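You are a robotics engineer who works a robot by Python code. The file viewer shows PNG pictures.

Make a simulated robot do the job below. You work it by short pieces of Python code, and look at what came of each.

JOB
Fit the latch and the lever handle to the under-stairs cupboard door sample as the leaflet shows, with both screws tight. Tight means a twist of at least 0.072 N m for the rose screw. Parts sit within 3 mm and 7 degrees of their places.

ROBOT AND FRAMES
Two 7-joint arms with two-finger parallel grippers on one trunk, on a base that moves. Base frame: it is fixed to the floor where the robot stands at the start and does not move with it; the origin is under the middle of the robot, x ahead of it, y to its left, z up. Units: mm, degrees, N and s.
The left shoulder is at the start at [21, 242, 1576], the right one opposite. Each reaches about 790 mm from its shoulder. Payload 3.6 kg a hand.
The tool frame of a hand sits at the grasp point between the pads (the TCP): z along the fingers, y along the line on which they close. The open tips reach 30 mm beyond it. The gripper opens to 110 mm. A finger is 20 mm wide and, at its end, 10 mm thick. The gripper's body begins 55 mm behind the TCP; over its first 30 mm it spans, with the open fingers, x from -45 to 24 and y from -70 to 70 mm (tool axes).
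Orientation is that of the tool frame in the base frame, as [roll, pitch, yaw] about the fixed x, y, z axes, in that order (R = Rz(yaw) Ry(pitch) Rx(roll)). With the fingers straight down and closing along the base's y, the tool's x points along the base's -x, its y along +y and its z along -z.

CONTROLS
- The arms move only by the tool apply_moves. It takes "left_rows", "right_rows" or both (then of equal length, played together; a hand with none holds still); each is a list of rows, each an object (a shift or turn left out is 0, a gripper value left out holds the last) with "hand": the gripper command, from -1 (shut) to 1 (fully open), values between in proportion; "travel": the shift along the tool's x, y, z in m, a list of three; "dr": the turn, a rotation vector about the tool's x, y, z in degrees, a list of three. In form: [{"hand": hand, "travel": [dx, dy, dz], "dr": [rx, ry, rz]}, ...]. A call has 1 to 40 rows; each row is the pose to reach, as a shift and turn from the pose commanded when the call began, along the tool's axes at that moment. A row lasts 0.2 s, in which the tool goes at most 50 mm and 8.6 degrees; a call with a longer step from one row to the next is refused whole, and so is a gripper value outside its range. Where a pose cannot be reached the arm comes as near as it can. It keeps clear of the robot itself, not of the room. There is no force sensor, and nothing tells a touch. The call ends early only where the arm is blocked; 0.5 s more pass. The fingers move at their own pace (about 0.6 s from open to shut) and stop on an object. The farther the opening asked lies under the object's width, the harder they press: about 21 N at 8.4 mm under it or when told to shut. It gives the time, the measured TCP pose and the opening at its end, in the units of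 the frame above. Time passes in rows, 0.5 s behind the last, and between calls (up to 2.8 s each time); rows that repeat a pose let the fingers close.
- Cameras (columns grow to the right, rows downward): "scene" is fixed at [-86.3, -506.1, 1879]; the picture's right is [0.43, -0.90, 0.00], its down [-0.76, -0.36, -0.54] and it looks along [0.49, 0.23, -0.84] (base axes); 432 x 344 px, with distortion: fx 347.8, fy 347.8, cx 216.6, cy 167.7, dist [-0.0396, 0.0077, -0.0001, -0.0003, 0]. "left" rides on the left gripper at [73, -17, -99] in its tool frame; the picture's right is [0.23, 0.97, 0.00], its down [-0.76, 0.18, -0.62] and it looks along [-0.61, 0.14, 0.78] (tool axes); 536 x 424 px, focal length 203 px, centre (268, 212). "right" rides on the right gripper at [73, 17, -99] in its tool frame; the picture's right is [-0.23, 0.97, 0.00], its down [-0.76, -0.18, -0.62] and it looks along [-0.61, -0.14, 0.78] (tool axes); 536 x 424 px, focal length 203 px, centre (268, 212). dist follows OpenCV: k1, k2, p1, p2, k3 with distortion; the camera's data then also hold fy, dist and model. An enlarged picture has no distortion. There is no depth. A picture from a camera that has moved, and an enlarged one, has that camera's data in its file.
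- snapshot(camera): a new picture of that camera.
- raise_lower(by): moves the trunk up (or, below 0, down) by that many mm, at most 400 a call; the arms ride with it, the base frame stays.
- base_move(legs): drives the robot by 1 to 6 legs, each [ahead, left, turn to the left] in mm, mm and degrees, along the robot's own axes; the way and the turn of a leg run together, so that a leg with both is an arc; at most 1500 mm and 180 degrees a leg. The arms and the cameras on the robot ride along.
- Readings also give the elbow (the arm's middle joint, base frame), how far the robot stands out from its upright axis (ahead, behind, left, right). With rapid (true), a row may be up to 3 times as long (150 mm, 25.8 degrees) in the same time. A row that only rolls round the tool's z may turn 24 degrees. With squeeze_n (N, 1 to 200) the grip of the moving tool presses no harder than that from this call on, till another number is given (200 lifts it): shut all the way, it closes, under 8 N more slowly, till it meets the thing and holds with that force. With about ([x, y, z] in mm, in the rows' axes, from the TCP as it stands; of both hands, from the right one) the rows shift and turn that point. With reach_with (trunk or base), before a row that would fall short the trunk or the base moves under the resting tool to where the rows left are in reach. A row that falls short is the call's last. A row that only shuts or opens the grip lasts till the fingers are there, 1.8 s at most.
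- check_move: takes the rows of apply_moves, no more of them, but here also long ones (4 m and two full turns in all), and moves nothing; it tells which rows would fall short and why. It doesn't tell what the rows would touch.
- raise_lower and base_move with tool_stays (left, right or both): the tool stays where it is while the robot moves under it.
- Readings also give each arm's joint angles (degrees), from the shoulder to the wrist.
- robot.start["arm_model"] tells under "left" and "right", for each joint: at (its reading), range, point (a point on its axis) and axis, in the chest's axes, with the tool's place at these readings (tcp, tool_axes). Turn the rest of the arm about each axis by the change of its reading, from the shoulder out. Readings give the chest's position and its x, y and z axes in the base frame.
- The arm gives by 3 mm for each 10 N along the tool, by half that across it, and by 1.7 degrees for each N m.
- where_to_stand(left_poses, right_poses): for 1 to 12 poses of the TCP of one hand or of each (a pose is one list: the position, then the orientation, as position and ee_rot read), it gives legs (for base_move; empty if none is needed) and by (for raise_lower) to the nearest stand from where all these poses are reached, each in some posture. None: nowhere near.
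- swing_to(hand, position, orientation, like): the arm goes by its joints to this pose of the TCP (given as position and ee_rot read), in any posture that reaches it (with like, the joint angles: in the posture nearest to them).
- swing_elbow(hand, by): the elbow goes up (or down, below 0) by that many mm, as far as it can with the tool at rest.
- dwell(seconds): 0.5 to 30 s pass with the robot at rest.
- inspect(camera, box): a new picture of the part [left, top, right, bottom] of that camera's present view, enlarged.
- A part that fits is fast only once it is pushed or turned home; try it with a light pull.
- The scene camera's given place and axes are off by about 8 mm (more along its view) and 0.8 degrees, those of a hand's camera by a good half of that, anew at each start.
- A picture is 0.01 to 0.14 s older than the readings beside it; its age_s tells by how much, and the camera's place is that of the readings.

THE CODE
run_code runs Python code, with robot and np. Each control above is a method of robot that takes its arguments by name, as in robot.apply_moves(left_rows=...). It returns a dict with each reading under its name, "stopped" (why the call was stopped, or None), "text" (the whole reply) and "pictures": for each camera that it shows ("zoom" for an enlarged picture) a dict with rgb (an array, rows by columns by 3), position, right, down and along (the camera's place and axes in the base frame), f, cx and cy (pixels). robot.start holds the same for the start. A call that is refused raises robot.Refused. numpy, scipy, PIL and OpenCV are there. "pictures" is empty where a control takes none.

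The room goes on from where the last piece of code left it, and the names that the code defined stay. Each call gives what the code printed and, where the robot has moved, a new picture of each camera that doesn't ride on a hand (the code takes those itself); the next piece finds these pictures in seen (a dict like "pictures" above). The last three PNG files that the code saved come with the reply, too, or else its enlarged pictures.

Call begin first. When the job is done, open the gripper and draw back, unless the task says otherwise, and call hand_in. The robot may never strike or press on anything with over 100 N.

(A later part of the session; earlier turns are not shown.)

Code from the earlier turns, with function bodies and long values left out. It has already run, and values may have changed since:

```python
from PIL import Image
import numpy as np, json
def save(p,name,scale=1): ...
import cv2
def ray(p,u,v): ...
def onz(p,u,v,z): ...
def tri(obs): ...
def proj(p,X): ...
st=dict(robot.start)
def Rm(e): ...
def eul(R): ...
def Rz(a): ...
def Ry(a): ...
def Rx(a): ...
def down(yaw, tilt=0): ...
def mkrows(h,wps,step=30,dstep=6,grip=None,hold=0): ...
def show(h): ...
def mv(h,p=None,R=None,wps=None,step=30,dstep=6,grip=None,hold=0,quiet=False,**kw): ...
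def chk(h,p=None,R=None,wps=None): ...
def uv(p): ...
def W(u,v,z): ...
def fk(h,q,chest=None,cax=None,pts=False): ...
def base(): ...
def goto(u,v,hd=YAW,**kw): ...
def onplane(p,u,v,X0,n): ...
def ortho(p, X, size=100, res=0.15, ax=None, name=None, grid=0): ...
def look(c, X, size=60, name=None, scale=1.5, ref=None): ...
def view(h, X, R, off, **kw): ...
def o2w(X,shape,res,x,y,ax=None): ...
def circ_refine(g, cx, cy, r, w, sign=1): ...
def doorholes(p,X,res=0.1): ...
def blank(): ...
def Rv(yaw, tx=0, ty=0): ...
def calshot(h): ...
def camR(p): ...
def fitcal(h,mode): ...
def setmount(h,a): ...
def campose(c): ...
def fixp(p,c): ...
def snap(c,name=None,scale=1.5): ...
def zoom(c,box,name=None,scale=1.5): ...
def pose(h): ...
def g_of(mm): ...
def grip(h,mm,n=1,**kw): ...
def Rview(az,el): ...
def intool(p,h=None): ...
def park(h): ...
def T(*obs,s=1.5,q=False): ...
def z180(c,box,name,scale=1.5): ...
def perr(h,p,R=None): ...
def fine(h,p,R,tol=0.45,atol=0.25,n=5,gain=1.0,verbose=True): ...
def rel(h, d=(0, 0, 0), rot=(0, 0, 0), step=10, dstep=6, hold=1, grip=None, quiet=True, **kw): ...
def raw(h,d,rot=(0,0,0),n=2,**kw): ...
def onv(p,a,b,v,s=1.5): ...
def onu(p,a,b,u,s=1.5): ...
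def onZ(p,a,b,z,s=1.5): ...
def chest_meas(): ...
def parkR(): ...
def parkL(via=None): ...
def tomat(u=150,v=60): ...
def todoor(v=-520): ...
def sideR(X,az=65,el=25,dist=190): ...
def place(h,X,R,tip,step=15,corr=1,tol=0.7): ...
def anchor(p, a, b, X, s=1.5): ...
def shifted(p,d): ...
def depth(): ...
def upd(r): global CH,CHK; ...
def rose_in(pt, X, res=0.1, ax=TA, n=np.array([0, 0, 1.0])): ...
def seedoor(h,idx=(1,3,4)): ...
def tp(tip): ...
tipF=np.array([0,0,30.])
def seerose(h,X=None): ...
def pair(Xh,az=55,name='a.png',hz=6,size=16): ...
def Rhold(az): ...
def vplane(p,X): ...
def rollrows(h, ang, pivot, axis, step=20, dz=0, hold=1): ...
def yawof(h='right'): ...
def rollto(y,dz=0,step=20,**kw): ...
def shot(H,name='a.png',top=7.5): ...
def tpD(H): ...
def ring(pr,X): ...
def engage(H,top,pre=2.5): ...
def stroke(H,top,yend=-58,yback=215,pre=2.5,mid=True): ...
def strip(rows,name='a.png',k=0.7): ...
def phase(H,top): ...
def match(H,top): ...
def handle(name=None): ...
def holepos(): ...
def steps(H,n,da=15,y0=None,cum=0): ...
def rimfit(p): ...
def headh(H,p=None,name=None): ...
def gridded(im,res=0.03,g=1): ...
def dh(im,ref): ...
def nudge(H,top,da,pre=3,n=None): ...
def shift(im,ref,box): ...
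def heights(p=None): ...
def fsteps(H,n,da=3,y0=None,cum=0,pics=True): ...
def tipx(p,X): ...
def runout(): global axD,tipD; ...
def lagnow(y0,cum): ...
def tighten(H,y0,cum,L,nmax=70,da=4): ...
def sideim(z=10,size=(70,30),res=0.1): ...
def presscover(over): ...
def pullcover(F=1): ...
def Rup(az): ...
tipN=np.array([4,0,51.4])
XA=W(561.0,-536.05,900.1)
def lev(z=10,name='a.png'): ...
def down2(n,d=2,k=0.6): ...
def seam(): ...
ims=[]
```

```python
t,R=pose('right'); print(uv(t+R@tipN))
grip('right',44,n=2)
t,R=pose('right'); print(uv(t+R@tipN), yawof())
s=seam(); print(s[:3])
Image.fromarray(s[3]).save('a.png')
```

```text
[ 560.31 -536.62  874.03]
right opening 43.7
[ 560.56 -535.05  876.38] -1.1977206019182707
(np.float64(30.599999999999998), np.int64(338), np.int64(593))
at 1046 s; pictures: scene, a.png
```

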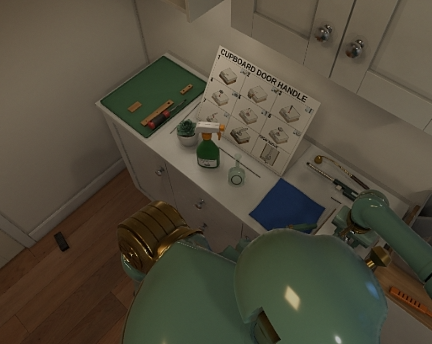

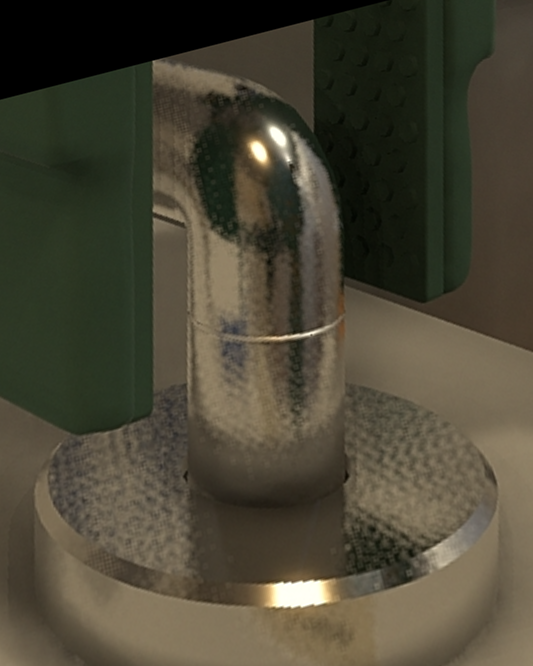

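```python
print(tipF)
grip('right',70)
XD=W(561.0,-536.0,870.3)
place('right',XD+W(0,0,12),Rv(-1.7),tipF,step=8,corr=1)
place('right',XD+W(0,0,4),Rv(-1.7),tipF,step=4,corr=2,tol=0.4)
pl=look('left',XD+W(0,0,10),110,'a.png')
pr=look('right',XD+W(0,0,10),110,'b.png')
```

```text
[ 0.  0. 30.]
right opening 69.7
tip err [-0.22 -1.34 -0.2 ] rot err [-0.17 -0.09  0.02]
tip err [-0.38 -0.12  0.97] rot err [ 0.17  0.23 -0.04]
at 1049 s; pictures: scene, a.png, b.png
```

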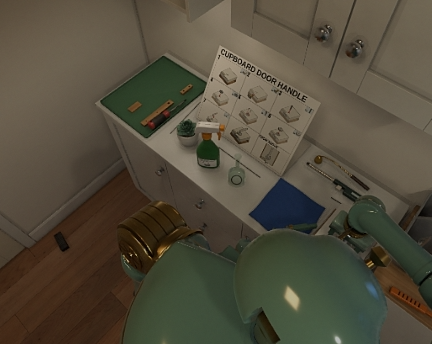

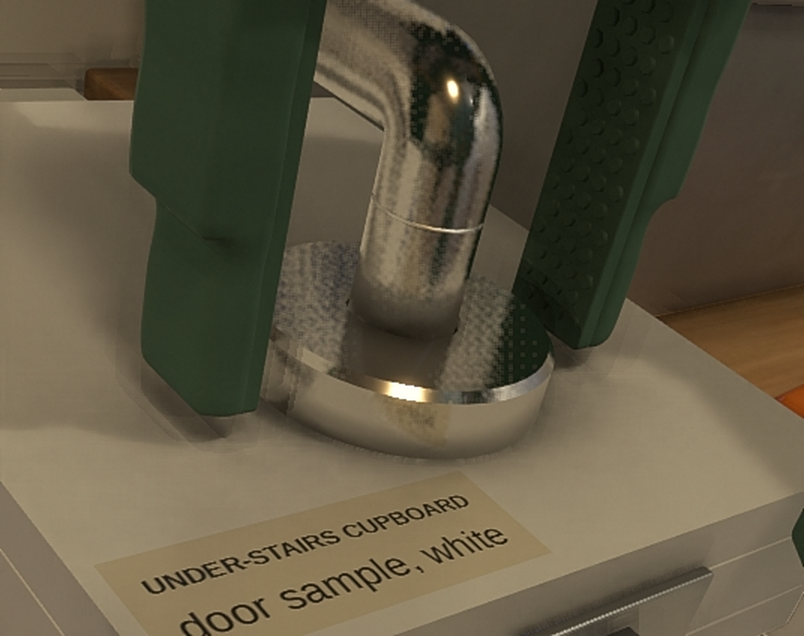

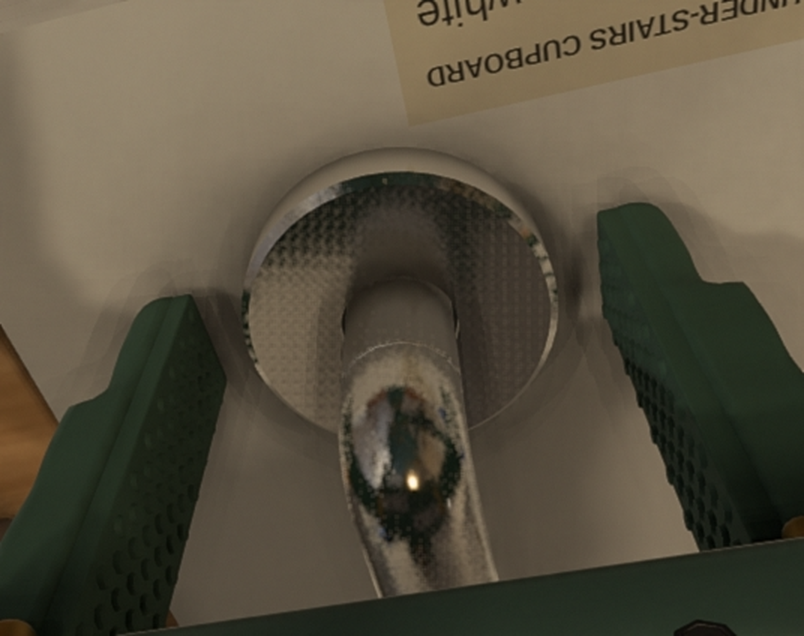

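```python
raw('right',(0,0,-2)); print(uv(pose('right')[0]))
s0=seam(); print('before',s0[:3])
grip('right',59); grip('right',40,n=2); print(uv(pose('right')[0]))
s=seam(); print('gripped',s[:3]); ims=[s0[3],s[3]]
for d in [0.8,0.8]:
    raw('right',(0,0,d)); s=seam(); print(d,uv(pose('right')[0]),s[:3])
    if s[0]<s0[0]-0.9: break
ims.append(s[3])
Image.fromarray(np.hstack([i[200:] for i in ims])).save('a.png')
```

```text
[ 560.37 -534.98  901.95]
before (np.float64(30.72), np.int64(338), np.int64(594))
right opening 58.5
right opening 53.8
[ 561.24 -535.72  902.53]
gripped (np.float64(30.72), np.int64(339), np.int64(595))
0.8 [ 561.06 -536.29  902.39] (np.float64(30.84), np.int64(339), np.int64(596))
0.8 [ 560.74 -535.34  902.58] (np.float64(30.72), np.int64(340), np.int64(596))
at 1052 s; pictures: scene, a.png
```

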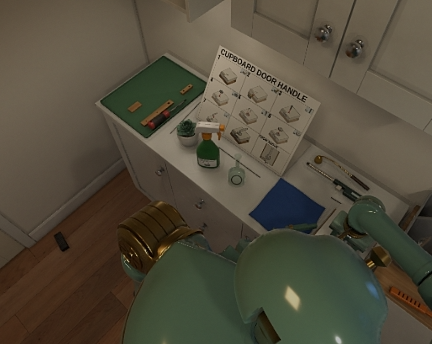

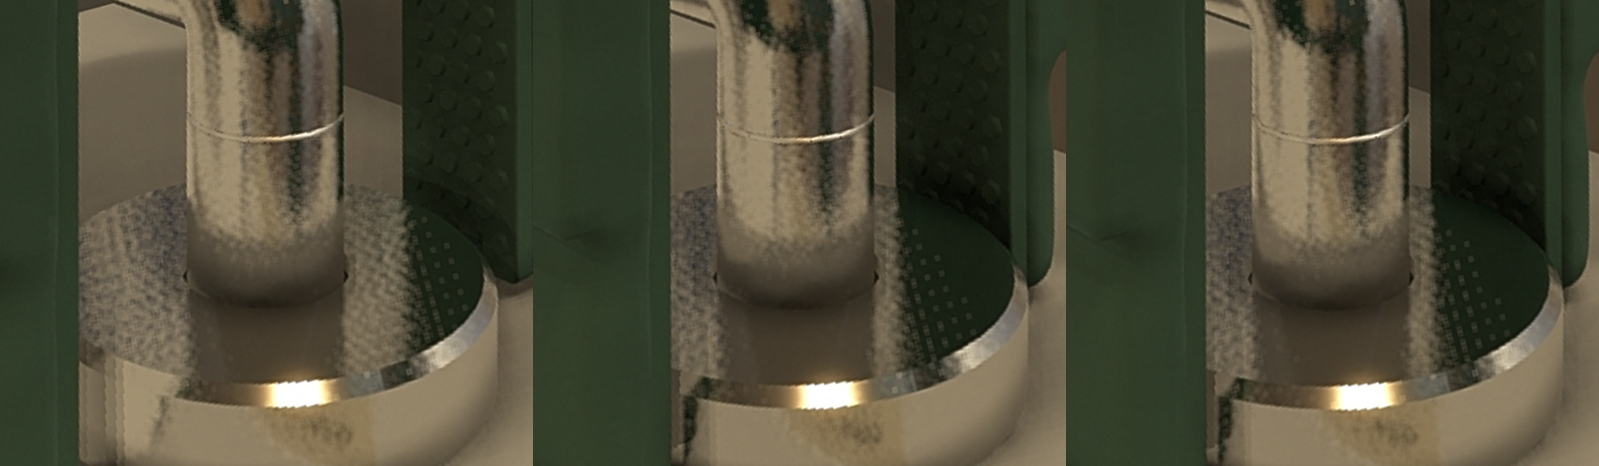

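```python
grip('right',76,n=2); print(uv(pose('right')[0])); print(seam()[:3])
t,R=pose('right')
mv('right',t+W(0,0,70),R,step=15,quiet=True)
grip('right',110)
mv('right',XD+W(55,0,175),Rv(-1.7),step=25,hold=1)
pr=look('right',XD+W(40,0,20),260,'b.png')
Xb=XD+W(0,0,47.6)
a=ortho(pr,XD+W(35,0,0),(180,220),0.3,grid=10)
b=ortho(pr,Xb+W(35,0,0),(100,220),0.3,grid=10)
Image.fromarray(np.hstack([a,b])).save('a.png')
pl=look('left',XD+W(30,0,25),190,'c.png')
```

```text
right opening 75.8
[ 560.5  -535.27  902.68]
(np.float64(30.84), np.int64(338), np.int64(595))
right opening 109.7
right t=1056 [432.4, -689.6, 1044.8] [179.8, -0.3, 161.4] open 109.7 J [86.5, 7.7, -91.1, 68.9, 116.7, -103.3, 95.2] elb [204.1, -869.9, 1260.4]
at 1057 s; pictures: scene, b.png, a.png, c.png
```

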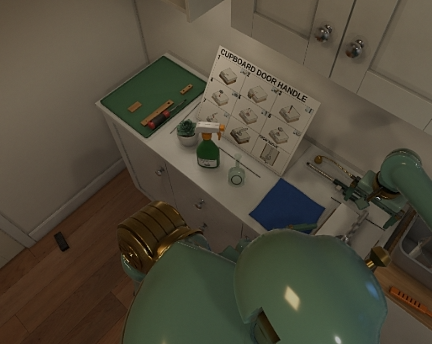

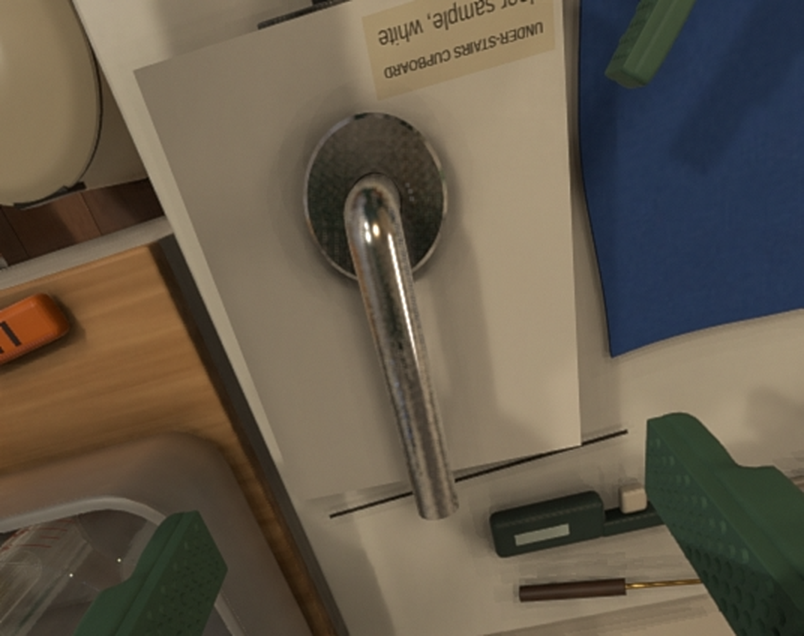

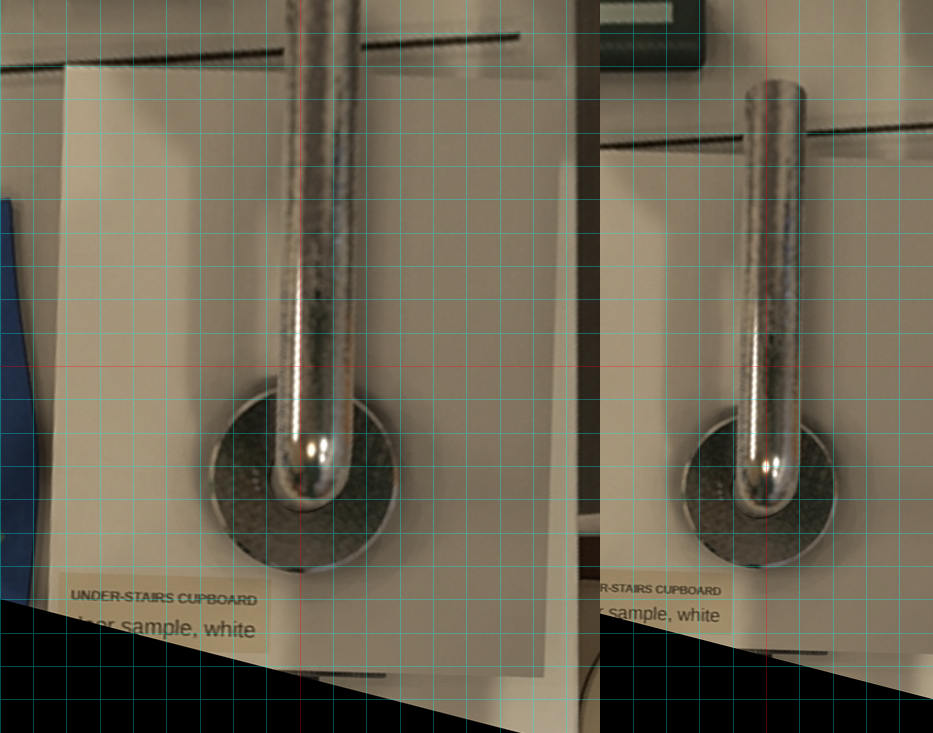

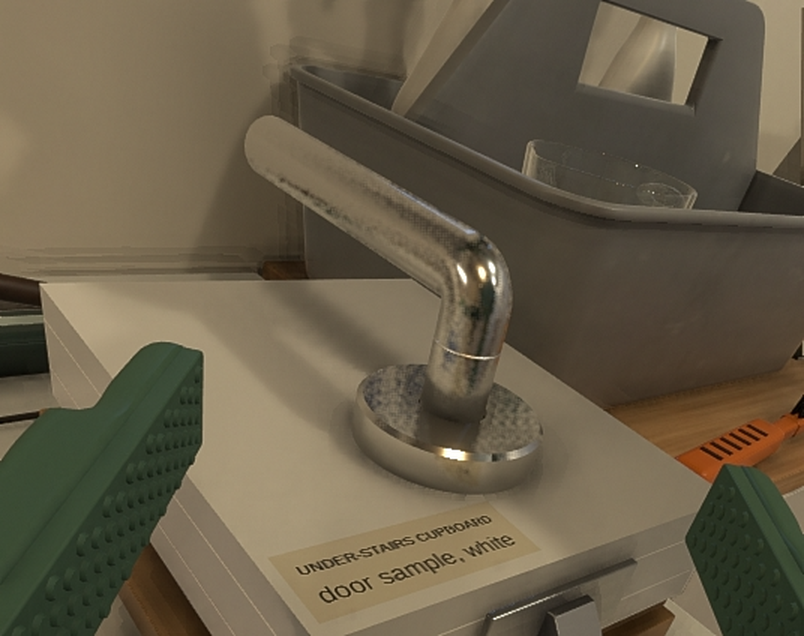

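```python
grip('right',72)
mv('right',XD+W(0,0,110),Rv(-1.7),step=25,quiet=True)
place('right',XD+W(0,0,12),Rv(-1.7),tipF,step=12,corr=1)
place('right',XD+W(0,0,3),Rv(-1.7),tipF,step=4,corr=2,tol=0.5)
s0=seam(); print('before',uv(pose('right')[0]),s0[:3])
grip('right',59); grip('right',40,n=2)
s=seam(); print('gripped',uv(pose('right')[0]),s[:3]); ims=[s0[3],s[3]]
for d in [1,1,0.7]:
    raw('right',(0,0,d)); s=seam(); print(d,uv(pose('right')[0]),s[:3])
    if s[0]<s0[0]-0.6: break
ims.append(s[3])
grip('right',76,n=2); print('released',uv(pose('right')[0]),seam()[:3])
Image.fromarray(np.hstack([i[200:] for i in ims])).save('a.png')
```

```text
right opening 71.9
tip err [ 0.73 -0.75  1.06] rot err [ 0.12  0.14 -0.11]
tip err [0.53 0.88 1.19] rot err [0.11 0.16 0.01]
before [ 561.61 -535.18  904.49] (np.float64(30.72), np.int64(338), np.int64(594))
right opening 58.6
right opening 53.6
gripped [ 560.56 -535.65  903.86] (np.float64(30.84), np.int64(339), np.int64(596))
1 [ 560.73 -536.1   904.44] (np.float64(30.72), np.int64(340), np.int64(596))
1 [ 561.48 -535.2   907.17] (np.float64(27.72), np.int64(338), np.int64(569))
right opening 75.7
released [ 561.41 -534.77  907.64] (np.float64(31.08), np.int64(338), np.int64(597))
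at 1066 s; pictures: scene, a.png
```

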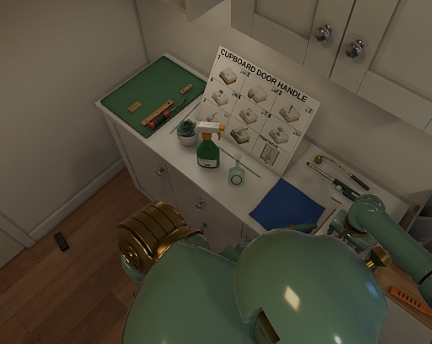

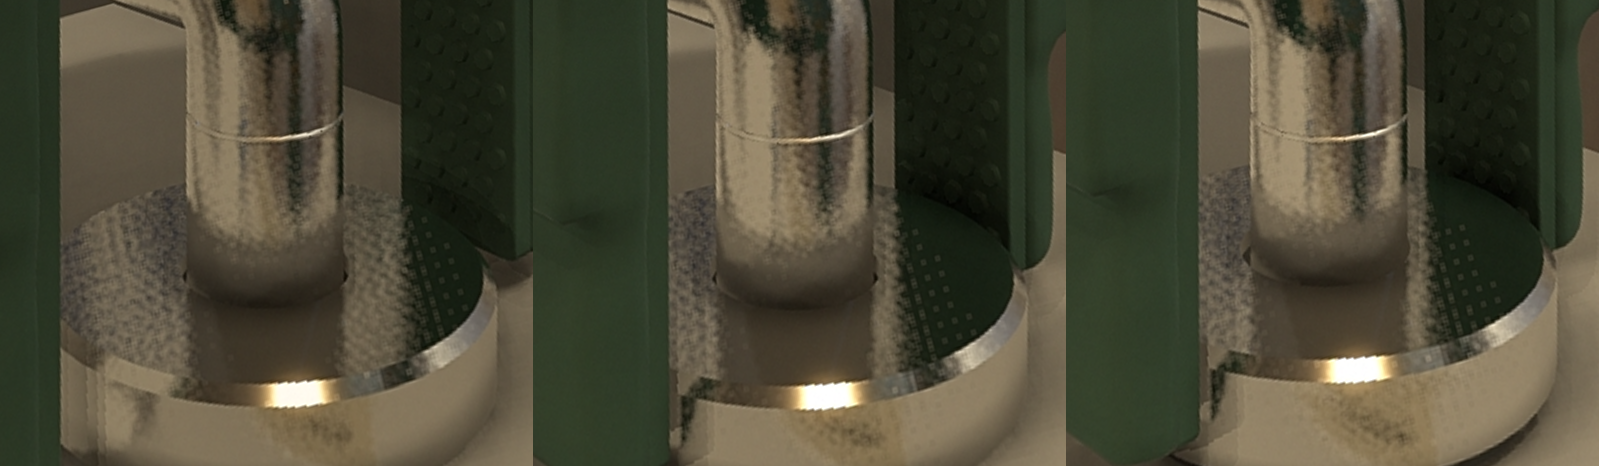

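```python
z=robot.inspect(camera='scene',box=[190,40,330,180])['pictures']['zoom']
Image.fromarray(np.asarray(z['rgb']).astype(np.uint8)).resize((int(z['rgb'].shape[1]*2.4),int(z['rgb'].shape[0]*2.4)),Image.LANCZOS).save('a.png')
z=robot.inspect(camera='scene',box=[228,100,310,172])['pictures']['zoom']
Image.fromarray(np.asarray(z['rgb']).astype(np.uint8)).resize((int(z['rgb'].shape[1]*2.4),int(z['rgb'].shape[0]*2.4)),Image.LANCZOS).save('b.png')
pl=look('left',XD+W(0,0,10),90,'c.png')
```

```text
at 1066 s; pictures: a.png, b.png, c.png
```

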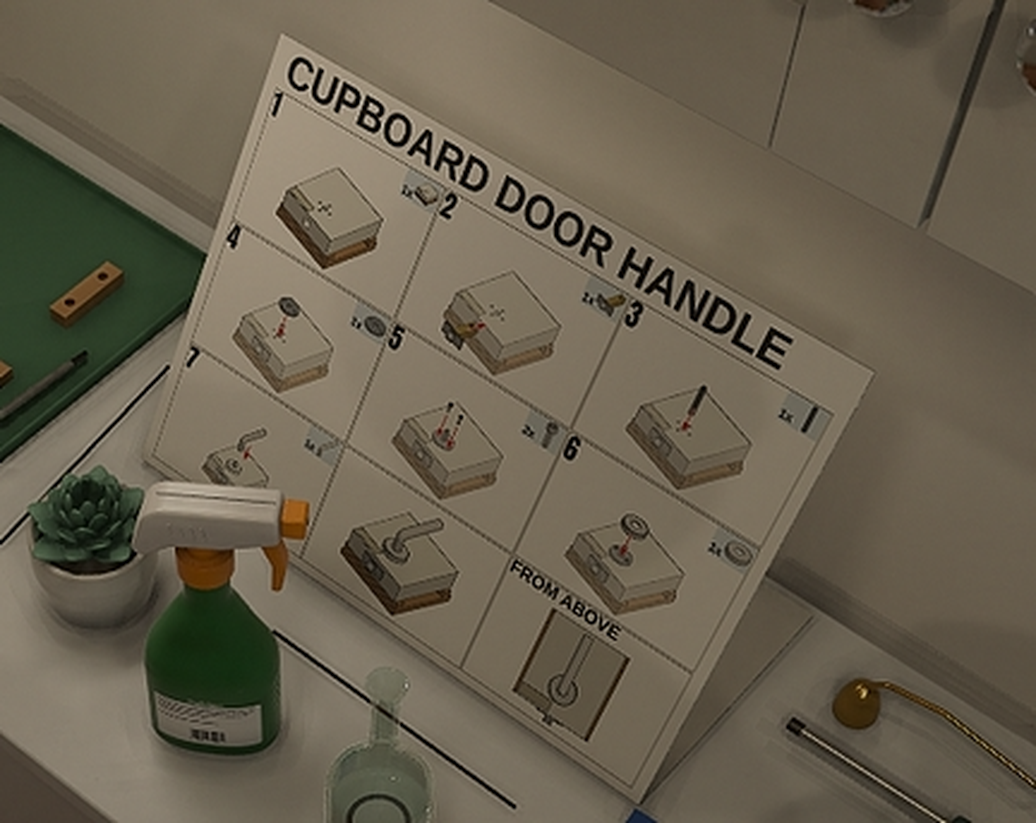

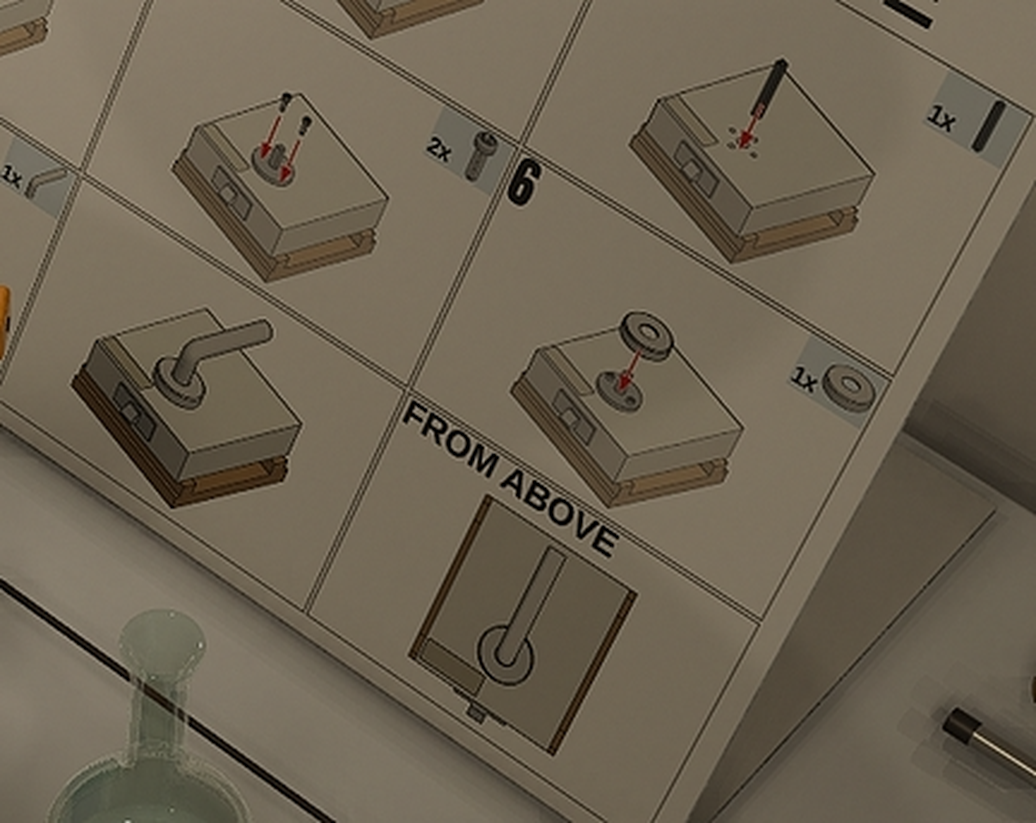

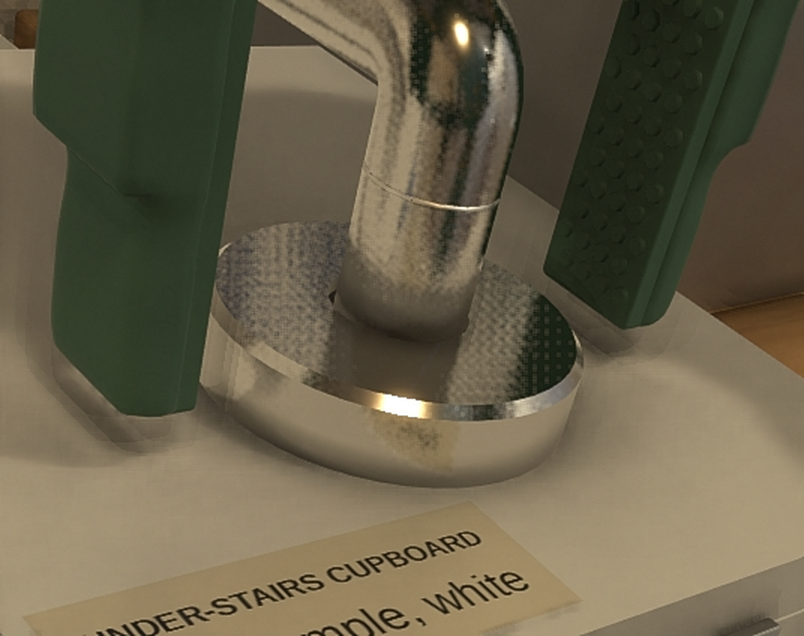

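```python
place('right',XD+W(0,0,22),Rv(-1.7),tipF,step=8,corr=1)
grip('right',29,n=2)
place('right',XD+W(0,0,16),Rv(-1.7),tipF,step=4,corr=2,tol=0.5)
print(uv(pose('right')[0]),seam()[:3])
tot=0
for i in range(7):
    raw('right',(0,0,-2)); tot+=2
    t,R=pose('right'); s=seam(); print(tot,np.round(uv(t+R@tipF)-uv(XD),2),s[:3],st['stopped'])
    if i==0: im0=s[3]
Image.fromarray(np.hstack([im0[200:],s[3][200:]])).save('a.png')
```

```text
tip err [ 1.03 -0.36  0.2 ] rot err [-0.18 -0.11 -0.02]
right opening 28.8
tip err [-0.05  0.43  0.17] rot err [ 0.34  0.06 -0.04]
[ 560.98 -535.75  916.46] (np.float64(31.08), np.int64(338), np.int64(597))
2 [ 0.16  0.22 14.43] (np.float64(31.08), np.int64(338), np.int64(597)) None
4 [-0.62  0.41 12.1 ] (np.float64(31.08), np.int64(338), np.int64(597)) None
6 [ 0.41 -0.11 12.15] (np.float64(30.599999999999998), np.int64(337), np.int64(592)) None
8 [ 1.18 -0.64 12.01] (np.float64(30.48), np.int64(336), np.int64(590)) None
10 [ 1.73 -0.51 12.15] (np.float64(30.72), np.int64(344), np.int64(600)) None
12 [ 1.29  0.1  11.61] (np.float64(30.72), np.int64(342), np.int64(598)) None
14 [ 1.98 -0.39 11.7 ] (np.float64(30.599999999999998), np.int64(339), np.int64(594)) None
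at 1073 s; pictures: scene, a.png
```

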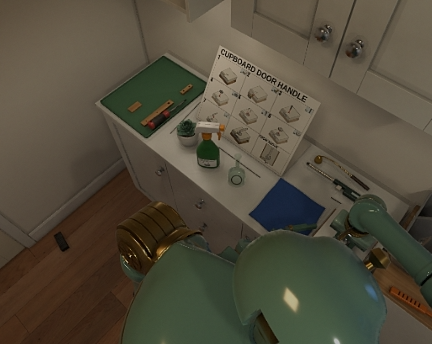

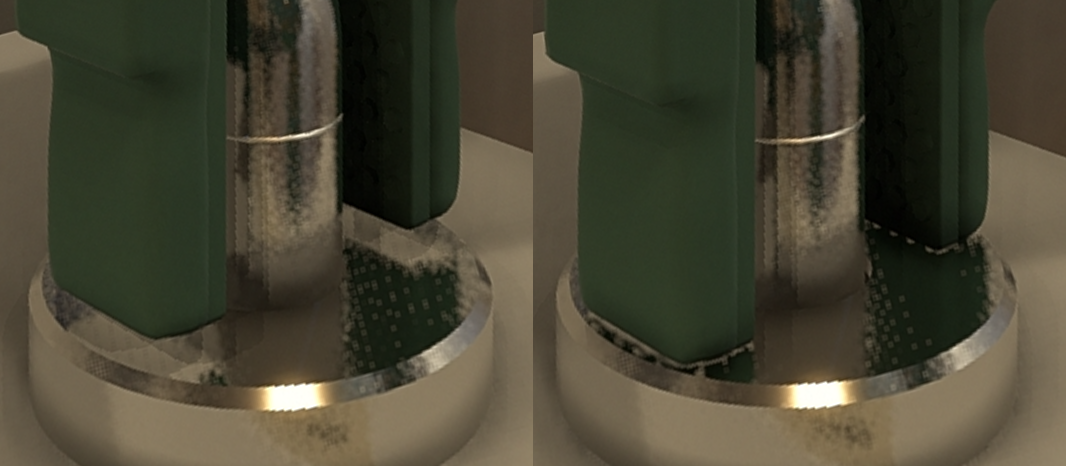

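```python
raw('right',(0,0,8)); raw('right',(0,0,8))
print(uv(pose('right')[0]),seam()[:3])
grip('right',70,n=2)
t,R=pose('right')
mv('right',t+W(0,0,65),R,step=15,hold=1,quiet=True)
s=seam(); print(s[:3])
pl=look('left',XD+W(-10,0,10),130,'b.png')
pr=look('right',XD+W(-10,0,10),130,'c.png')
Image.fromarray(np.hstack([s0[3][200:],s[3][200:]])).save('a.png')
```

```text
[ 559.23 -537.87  918.36] (np.float64(30.72), np.int64(330), np.int64(586))
right opening 69.9
(np.float64(30.72), np.int64(339), np.int64(595))
at 1077 s; pictures: scene, b.png, c.png, a.png
```

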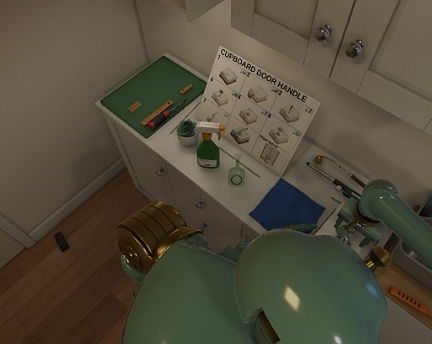

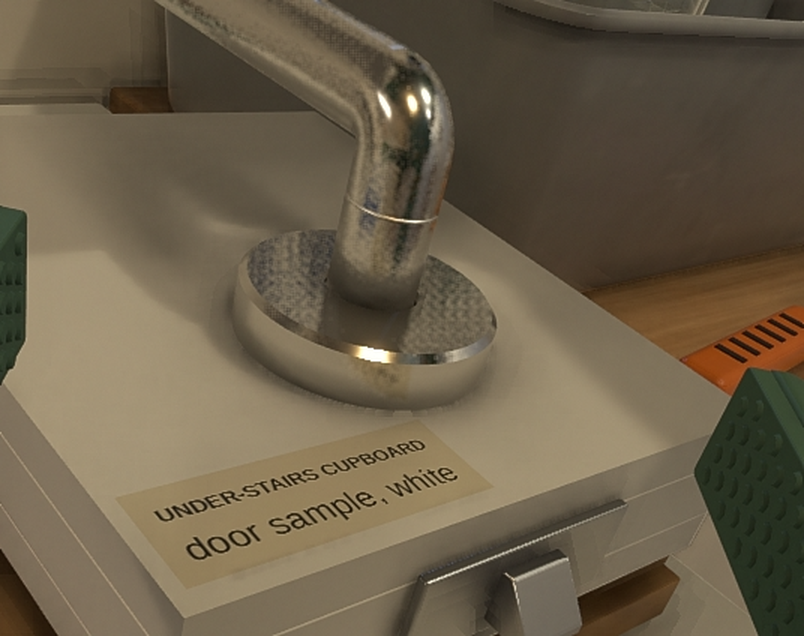

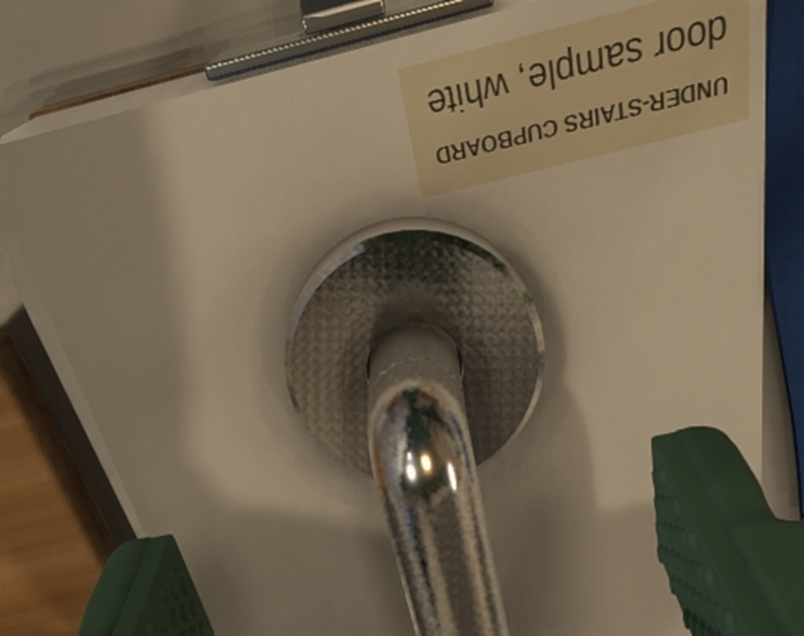

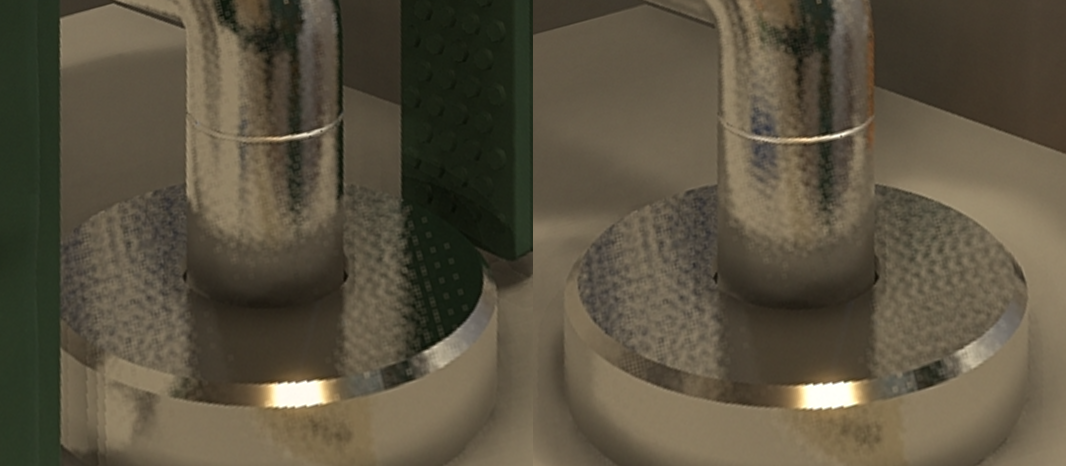

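```python
grip('right',110)
t,R=pose('left')
w=[(t-R[:,2]*50+W(0,0,30),R),(W(420,-380,1000),R)]
r=chk('left',wps=w)
if 'every row' in r['text']: mv('left',wps=w,grip=1,hold=1)
w=[(XD+W(0,-20,190),Rv(0)),(W(450,-720,1080),Rv(0))]
r=chk('right',wps=w)
if 'every row' in r['text']: mv('right',wps=w,grip=1,hold=1)
upd(robot.dwell(seconds=2))
p=snap('left','a.png')
pl=look('left',XD+W(10,0,0),220,'b.png')
z=robot.inspect(camera='scene',box=[90,40,432,312])['pictures']['zoom']
Image.fromarray(np.asarray(z['rgb']).astype(np.uint8)).resize((int(z['rgb'].shape[1]*2.2),int(z['rgb'].shape[0]*2.2)),Image.LANCZOS).save('c.png')
```

```text
right opening 110.0
every row is in reach
left t=1079 [289.7, -487.3, 1001.6] [18.7, -89.8, 104.6] open 110.3 J [-29.8, 25.9, -13.3, 125.6, -65.8, 17.0, -110.1] elb [-29.7, -143.0, 1046.0]
every row is in reach
right t=1082 [223.5, -818.9, 1083.0] [-179.7, 0.0, 162.8] open 110.0 J [92.8, 52.5, -94.5, 128.5, 119.1, -104.5, 108.8] elb [47.8, -1047.1, 1293.6]
at 1084 s; pictures: scene, a.png, b.png, c.png
```

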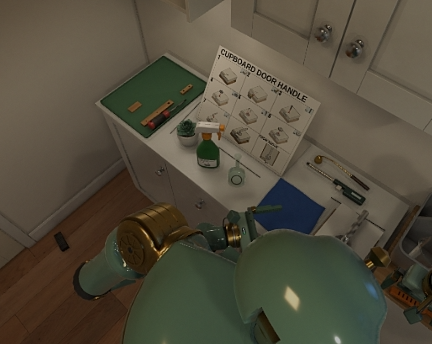

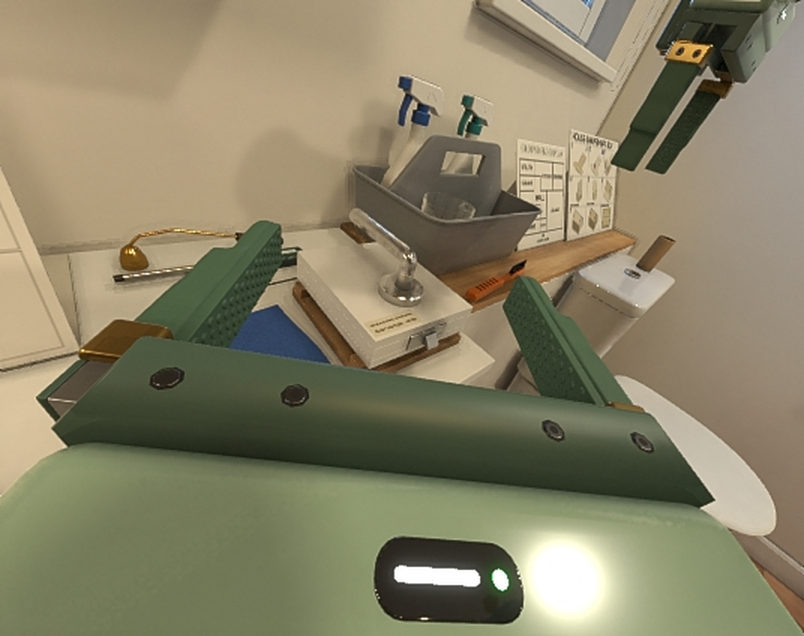

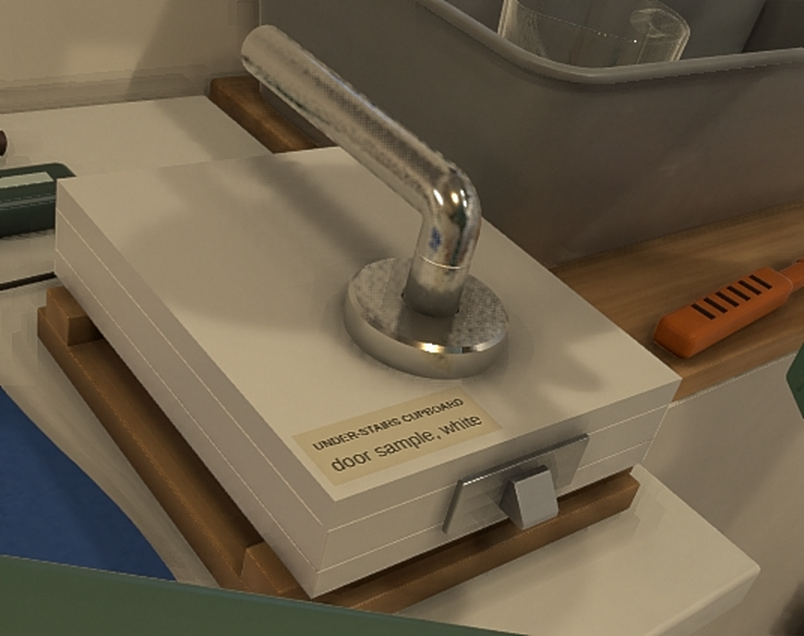

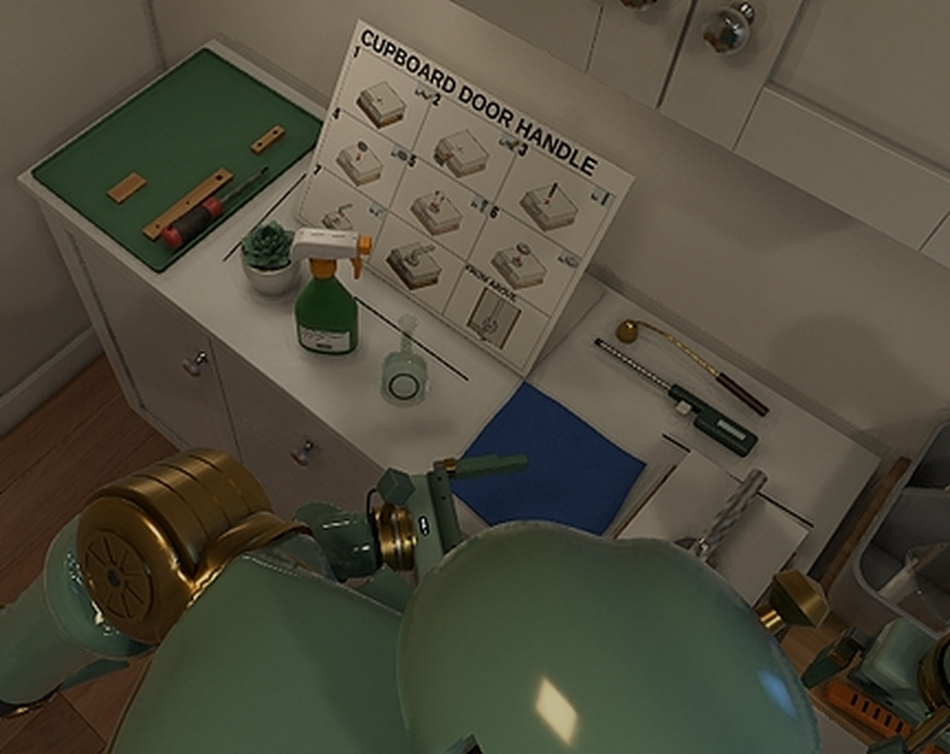

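```python
a=np.asarray(robot.start['pictures']['scene']['rgb']).astype(np.uint8)
b=np.asarray(robot.snapshot(camera='scene')['pictures']['scene']['rgb']).astype(np.uint8)
im=np.hstack([a,b]); im=np.clip(im*1.5,0,255).astype(np.uint8)
Image.fromarray(im).resize((im.shape[1]*2,im.shape[0]*2),Image.LANCZOS).save('a.png')
```

```text
at 1084 s; pictures: a.png
```

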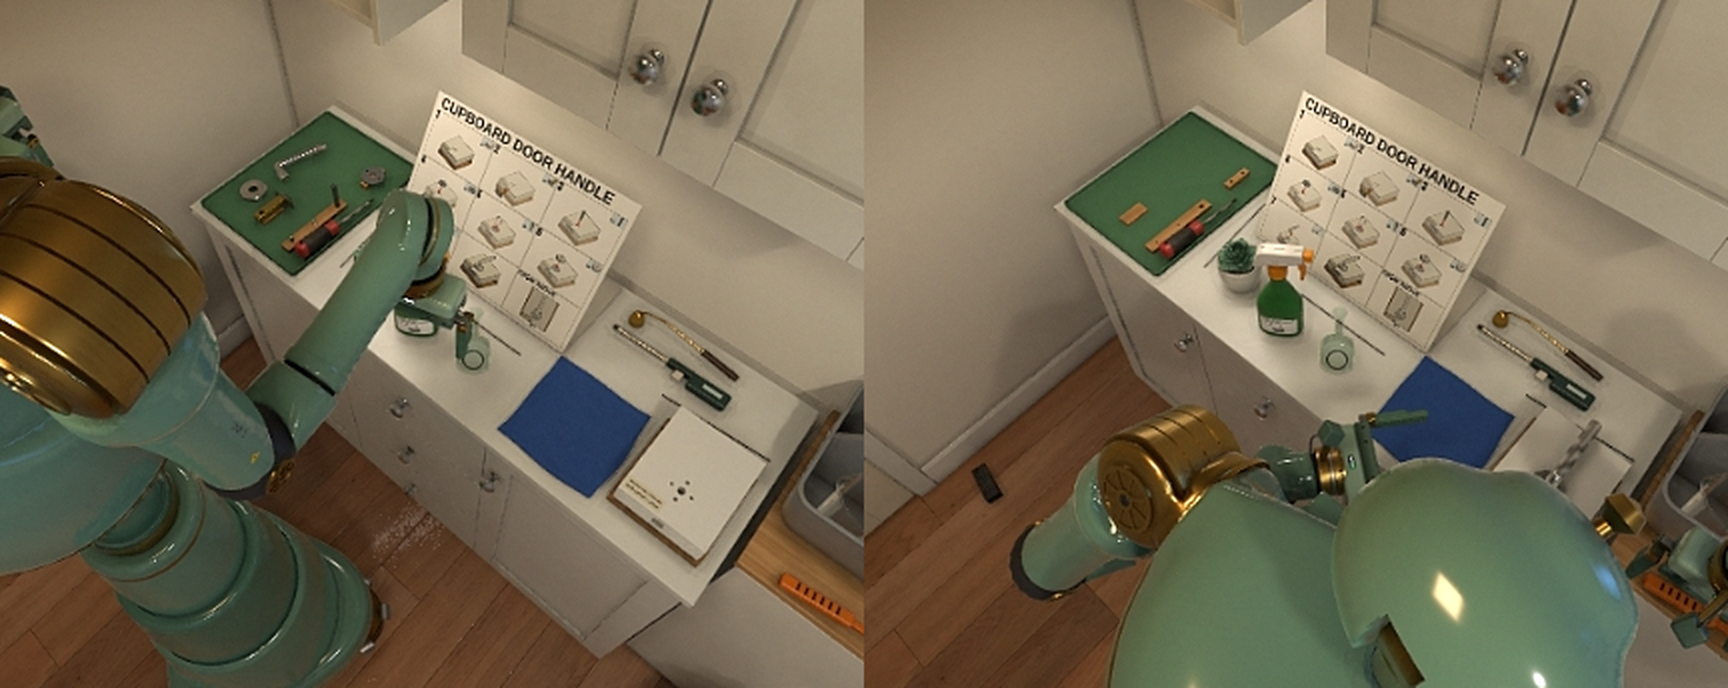

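```python
z=robot.inspect(camera='scene',box=[20,205,100,270])['pictures']['zoom']
im=np.clip(np.asarray(z['rgb'])*2.0,0,255).astype(np.uint8)
Image.fromarray(im).resize((im.shape[1]*2,im.shape[0]*2),Image.LANCZOS).save('a.png')
```

```text
at 1084 s; pictures: a.png
```

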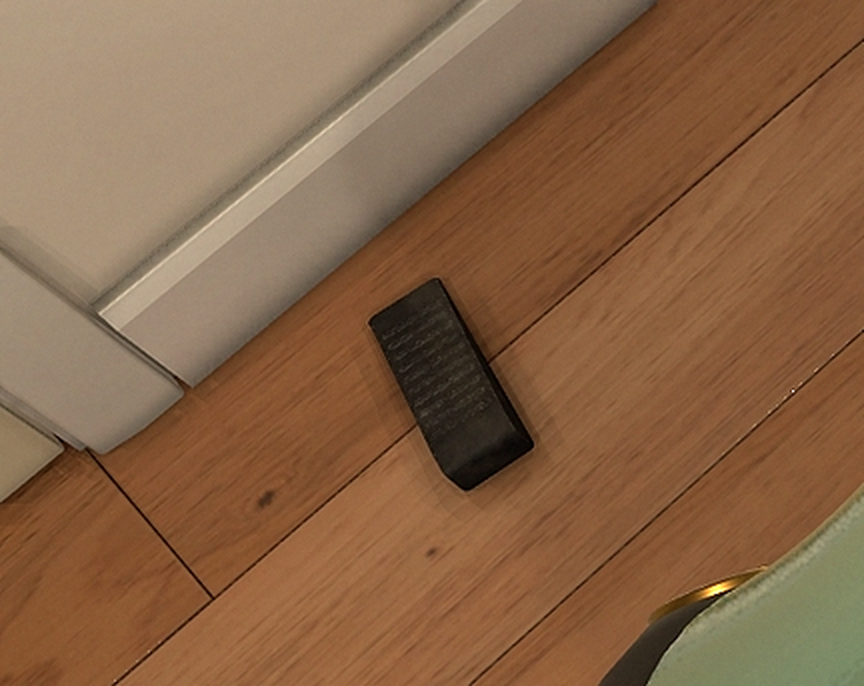

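Request:
hand_in()

```text
Handed in.
```

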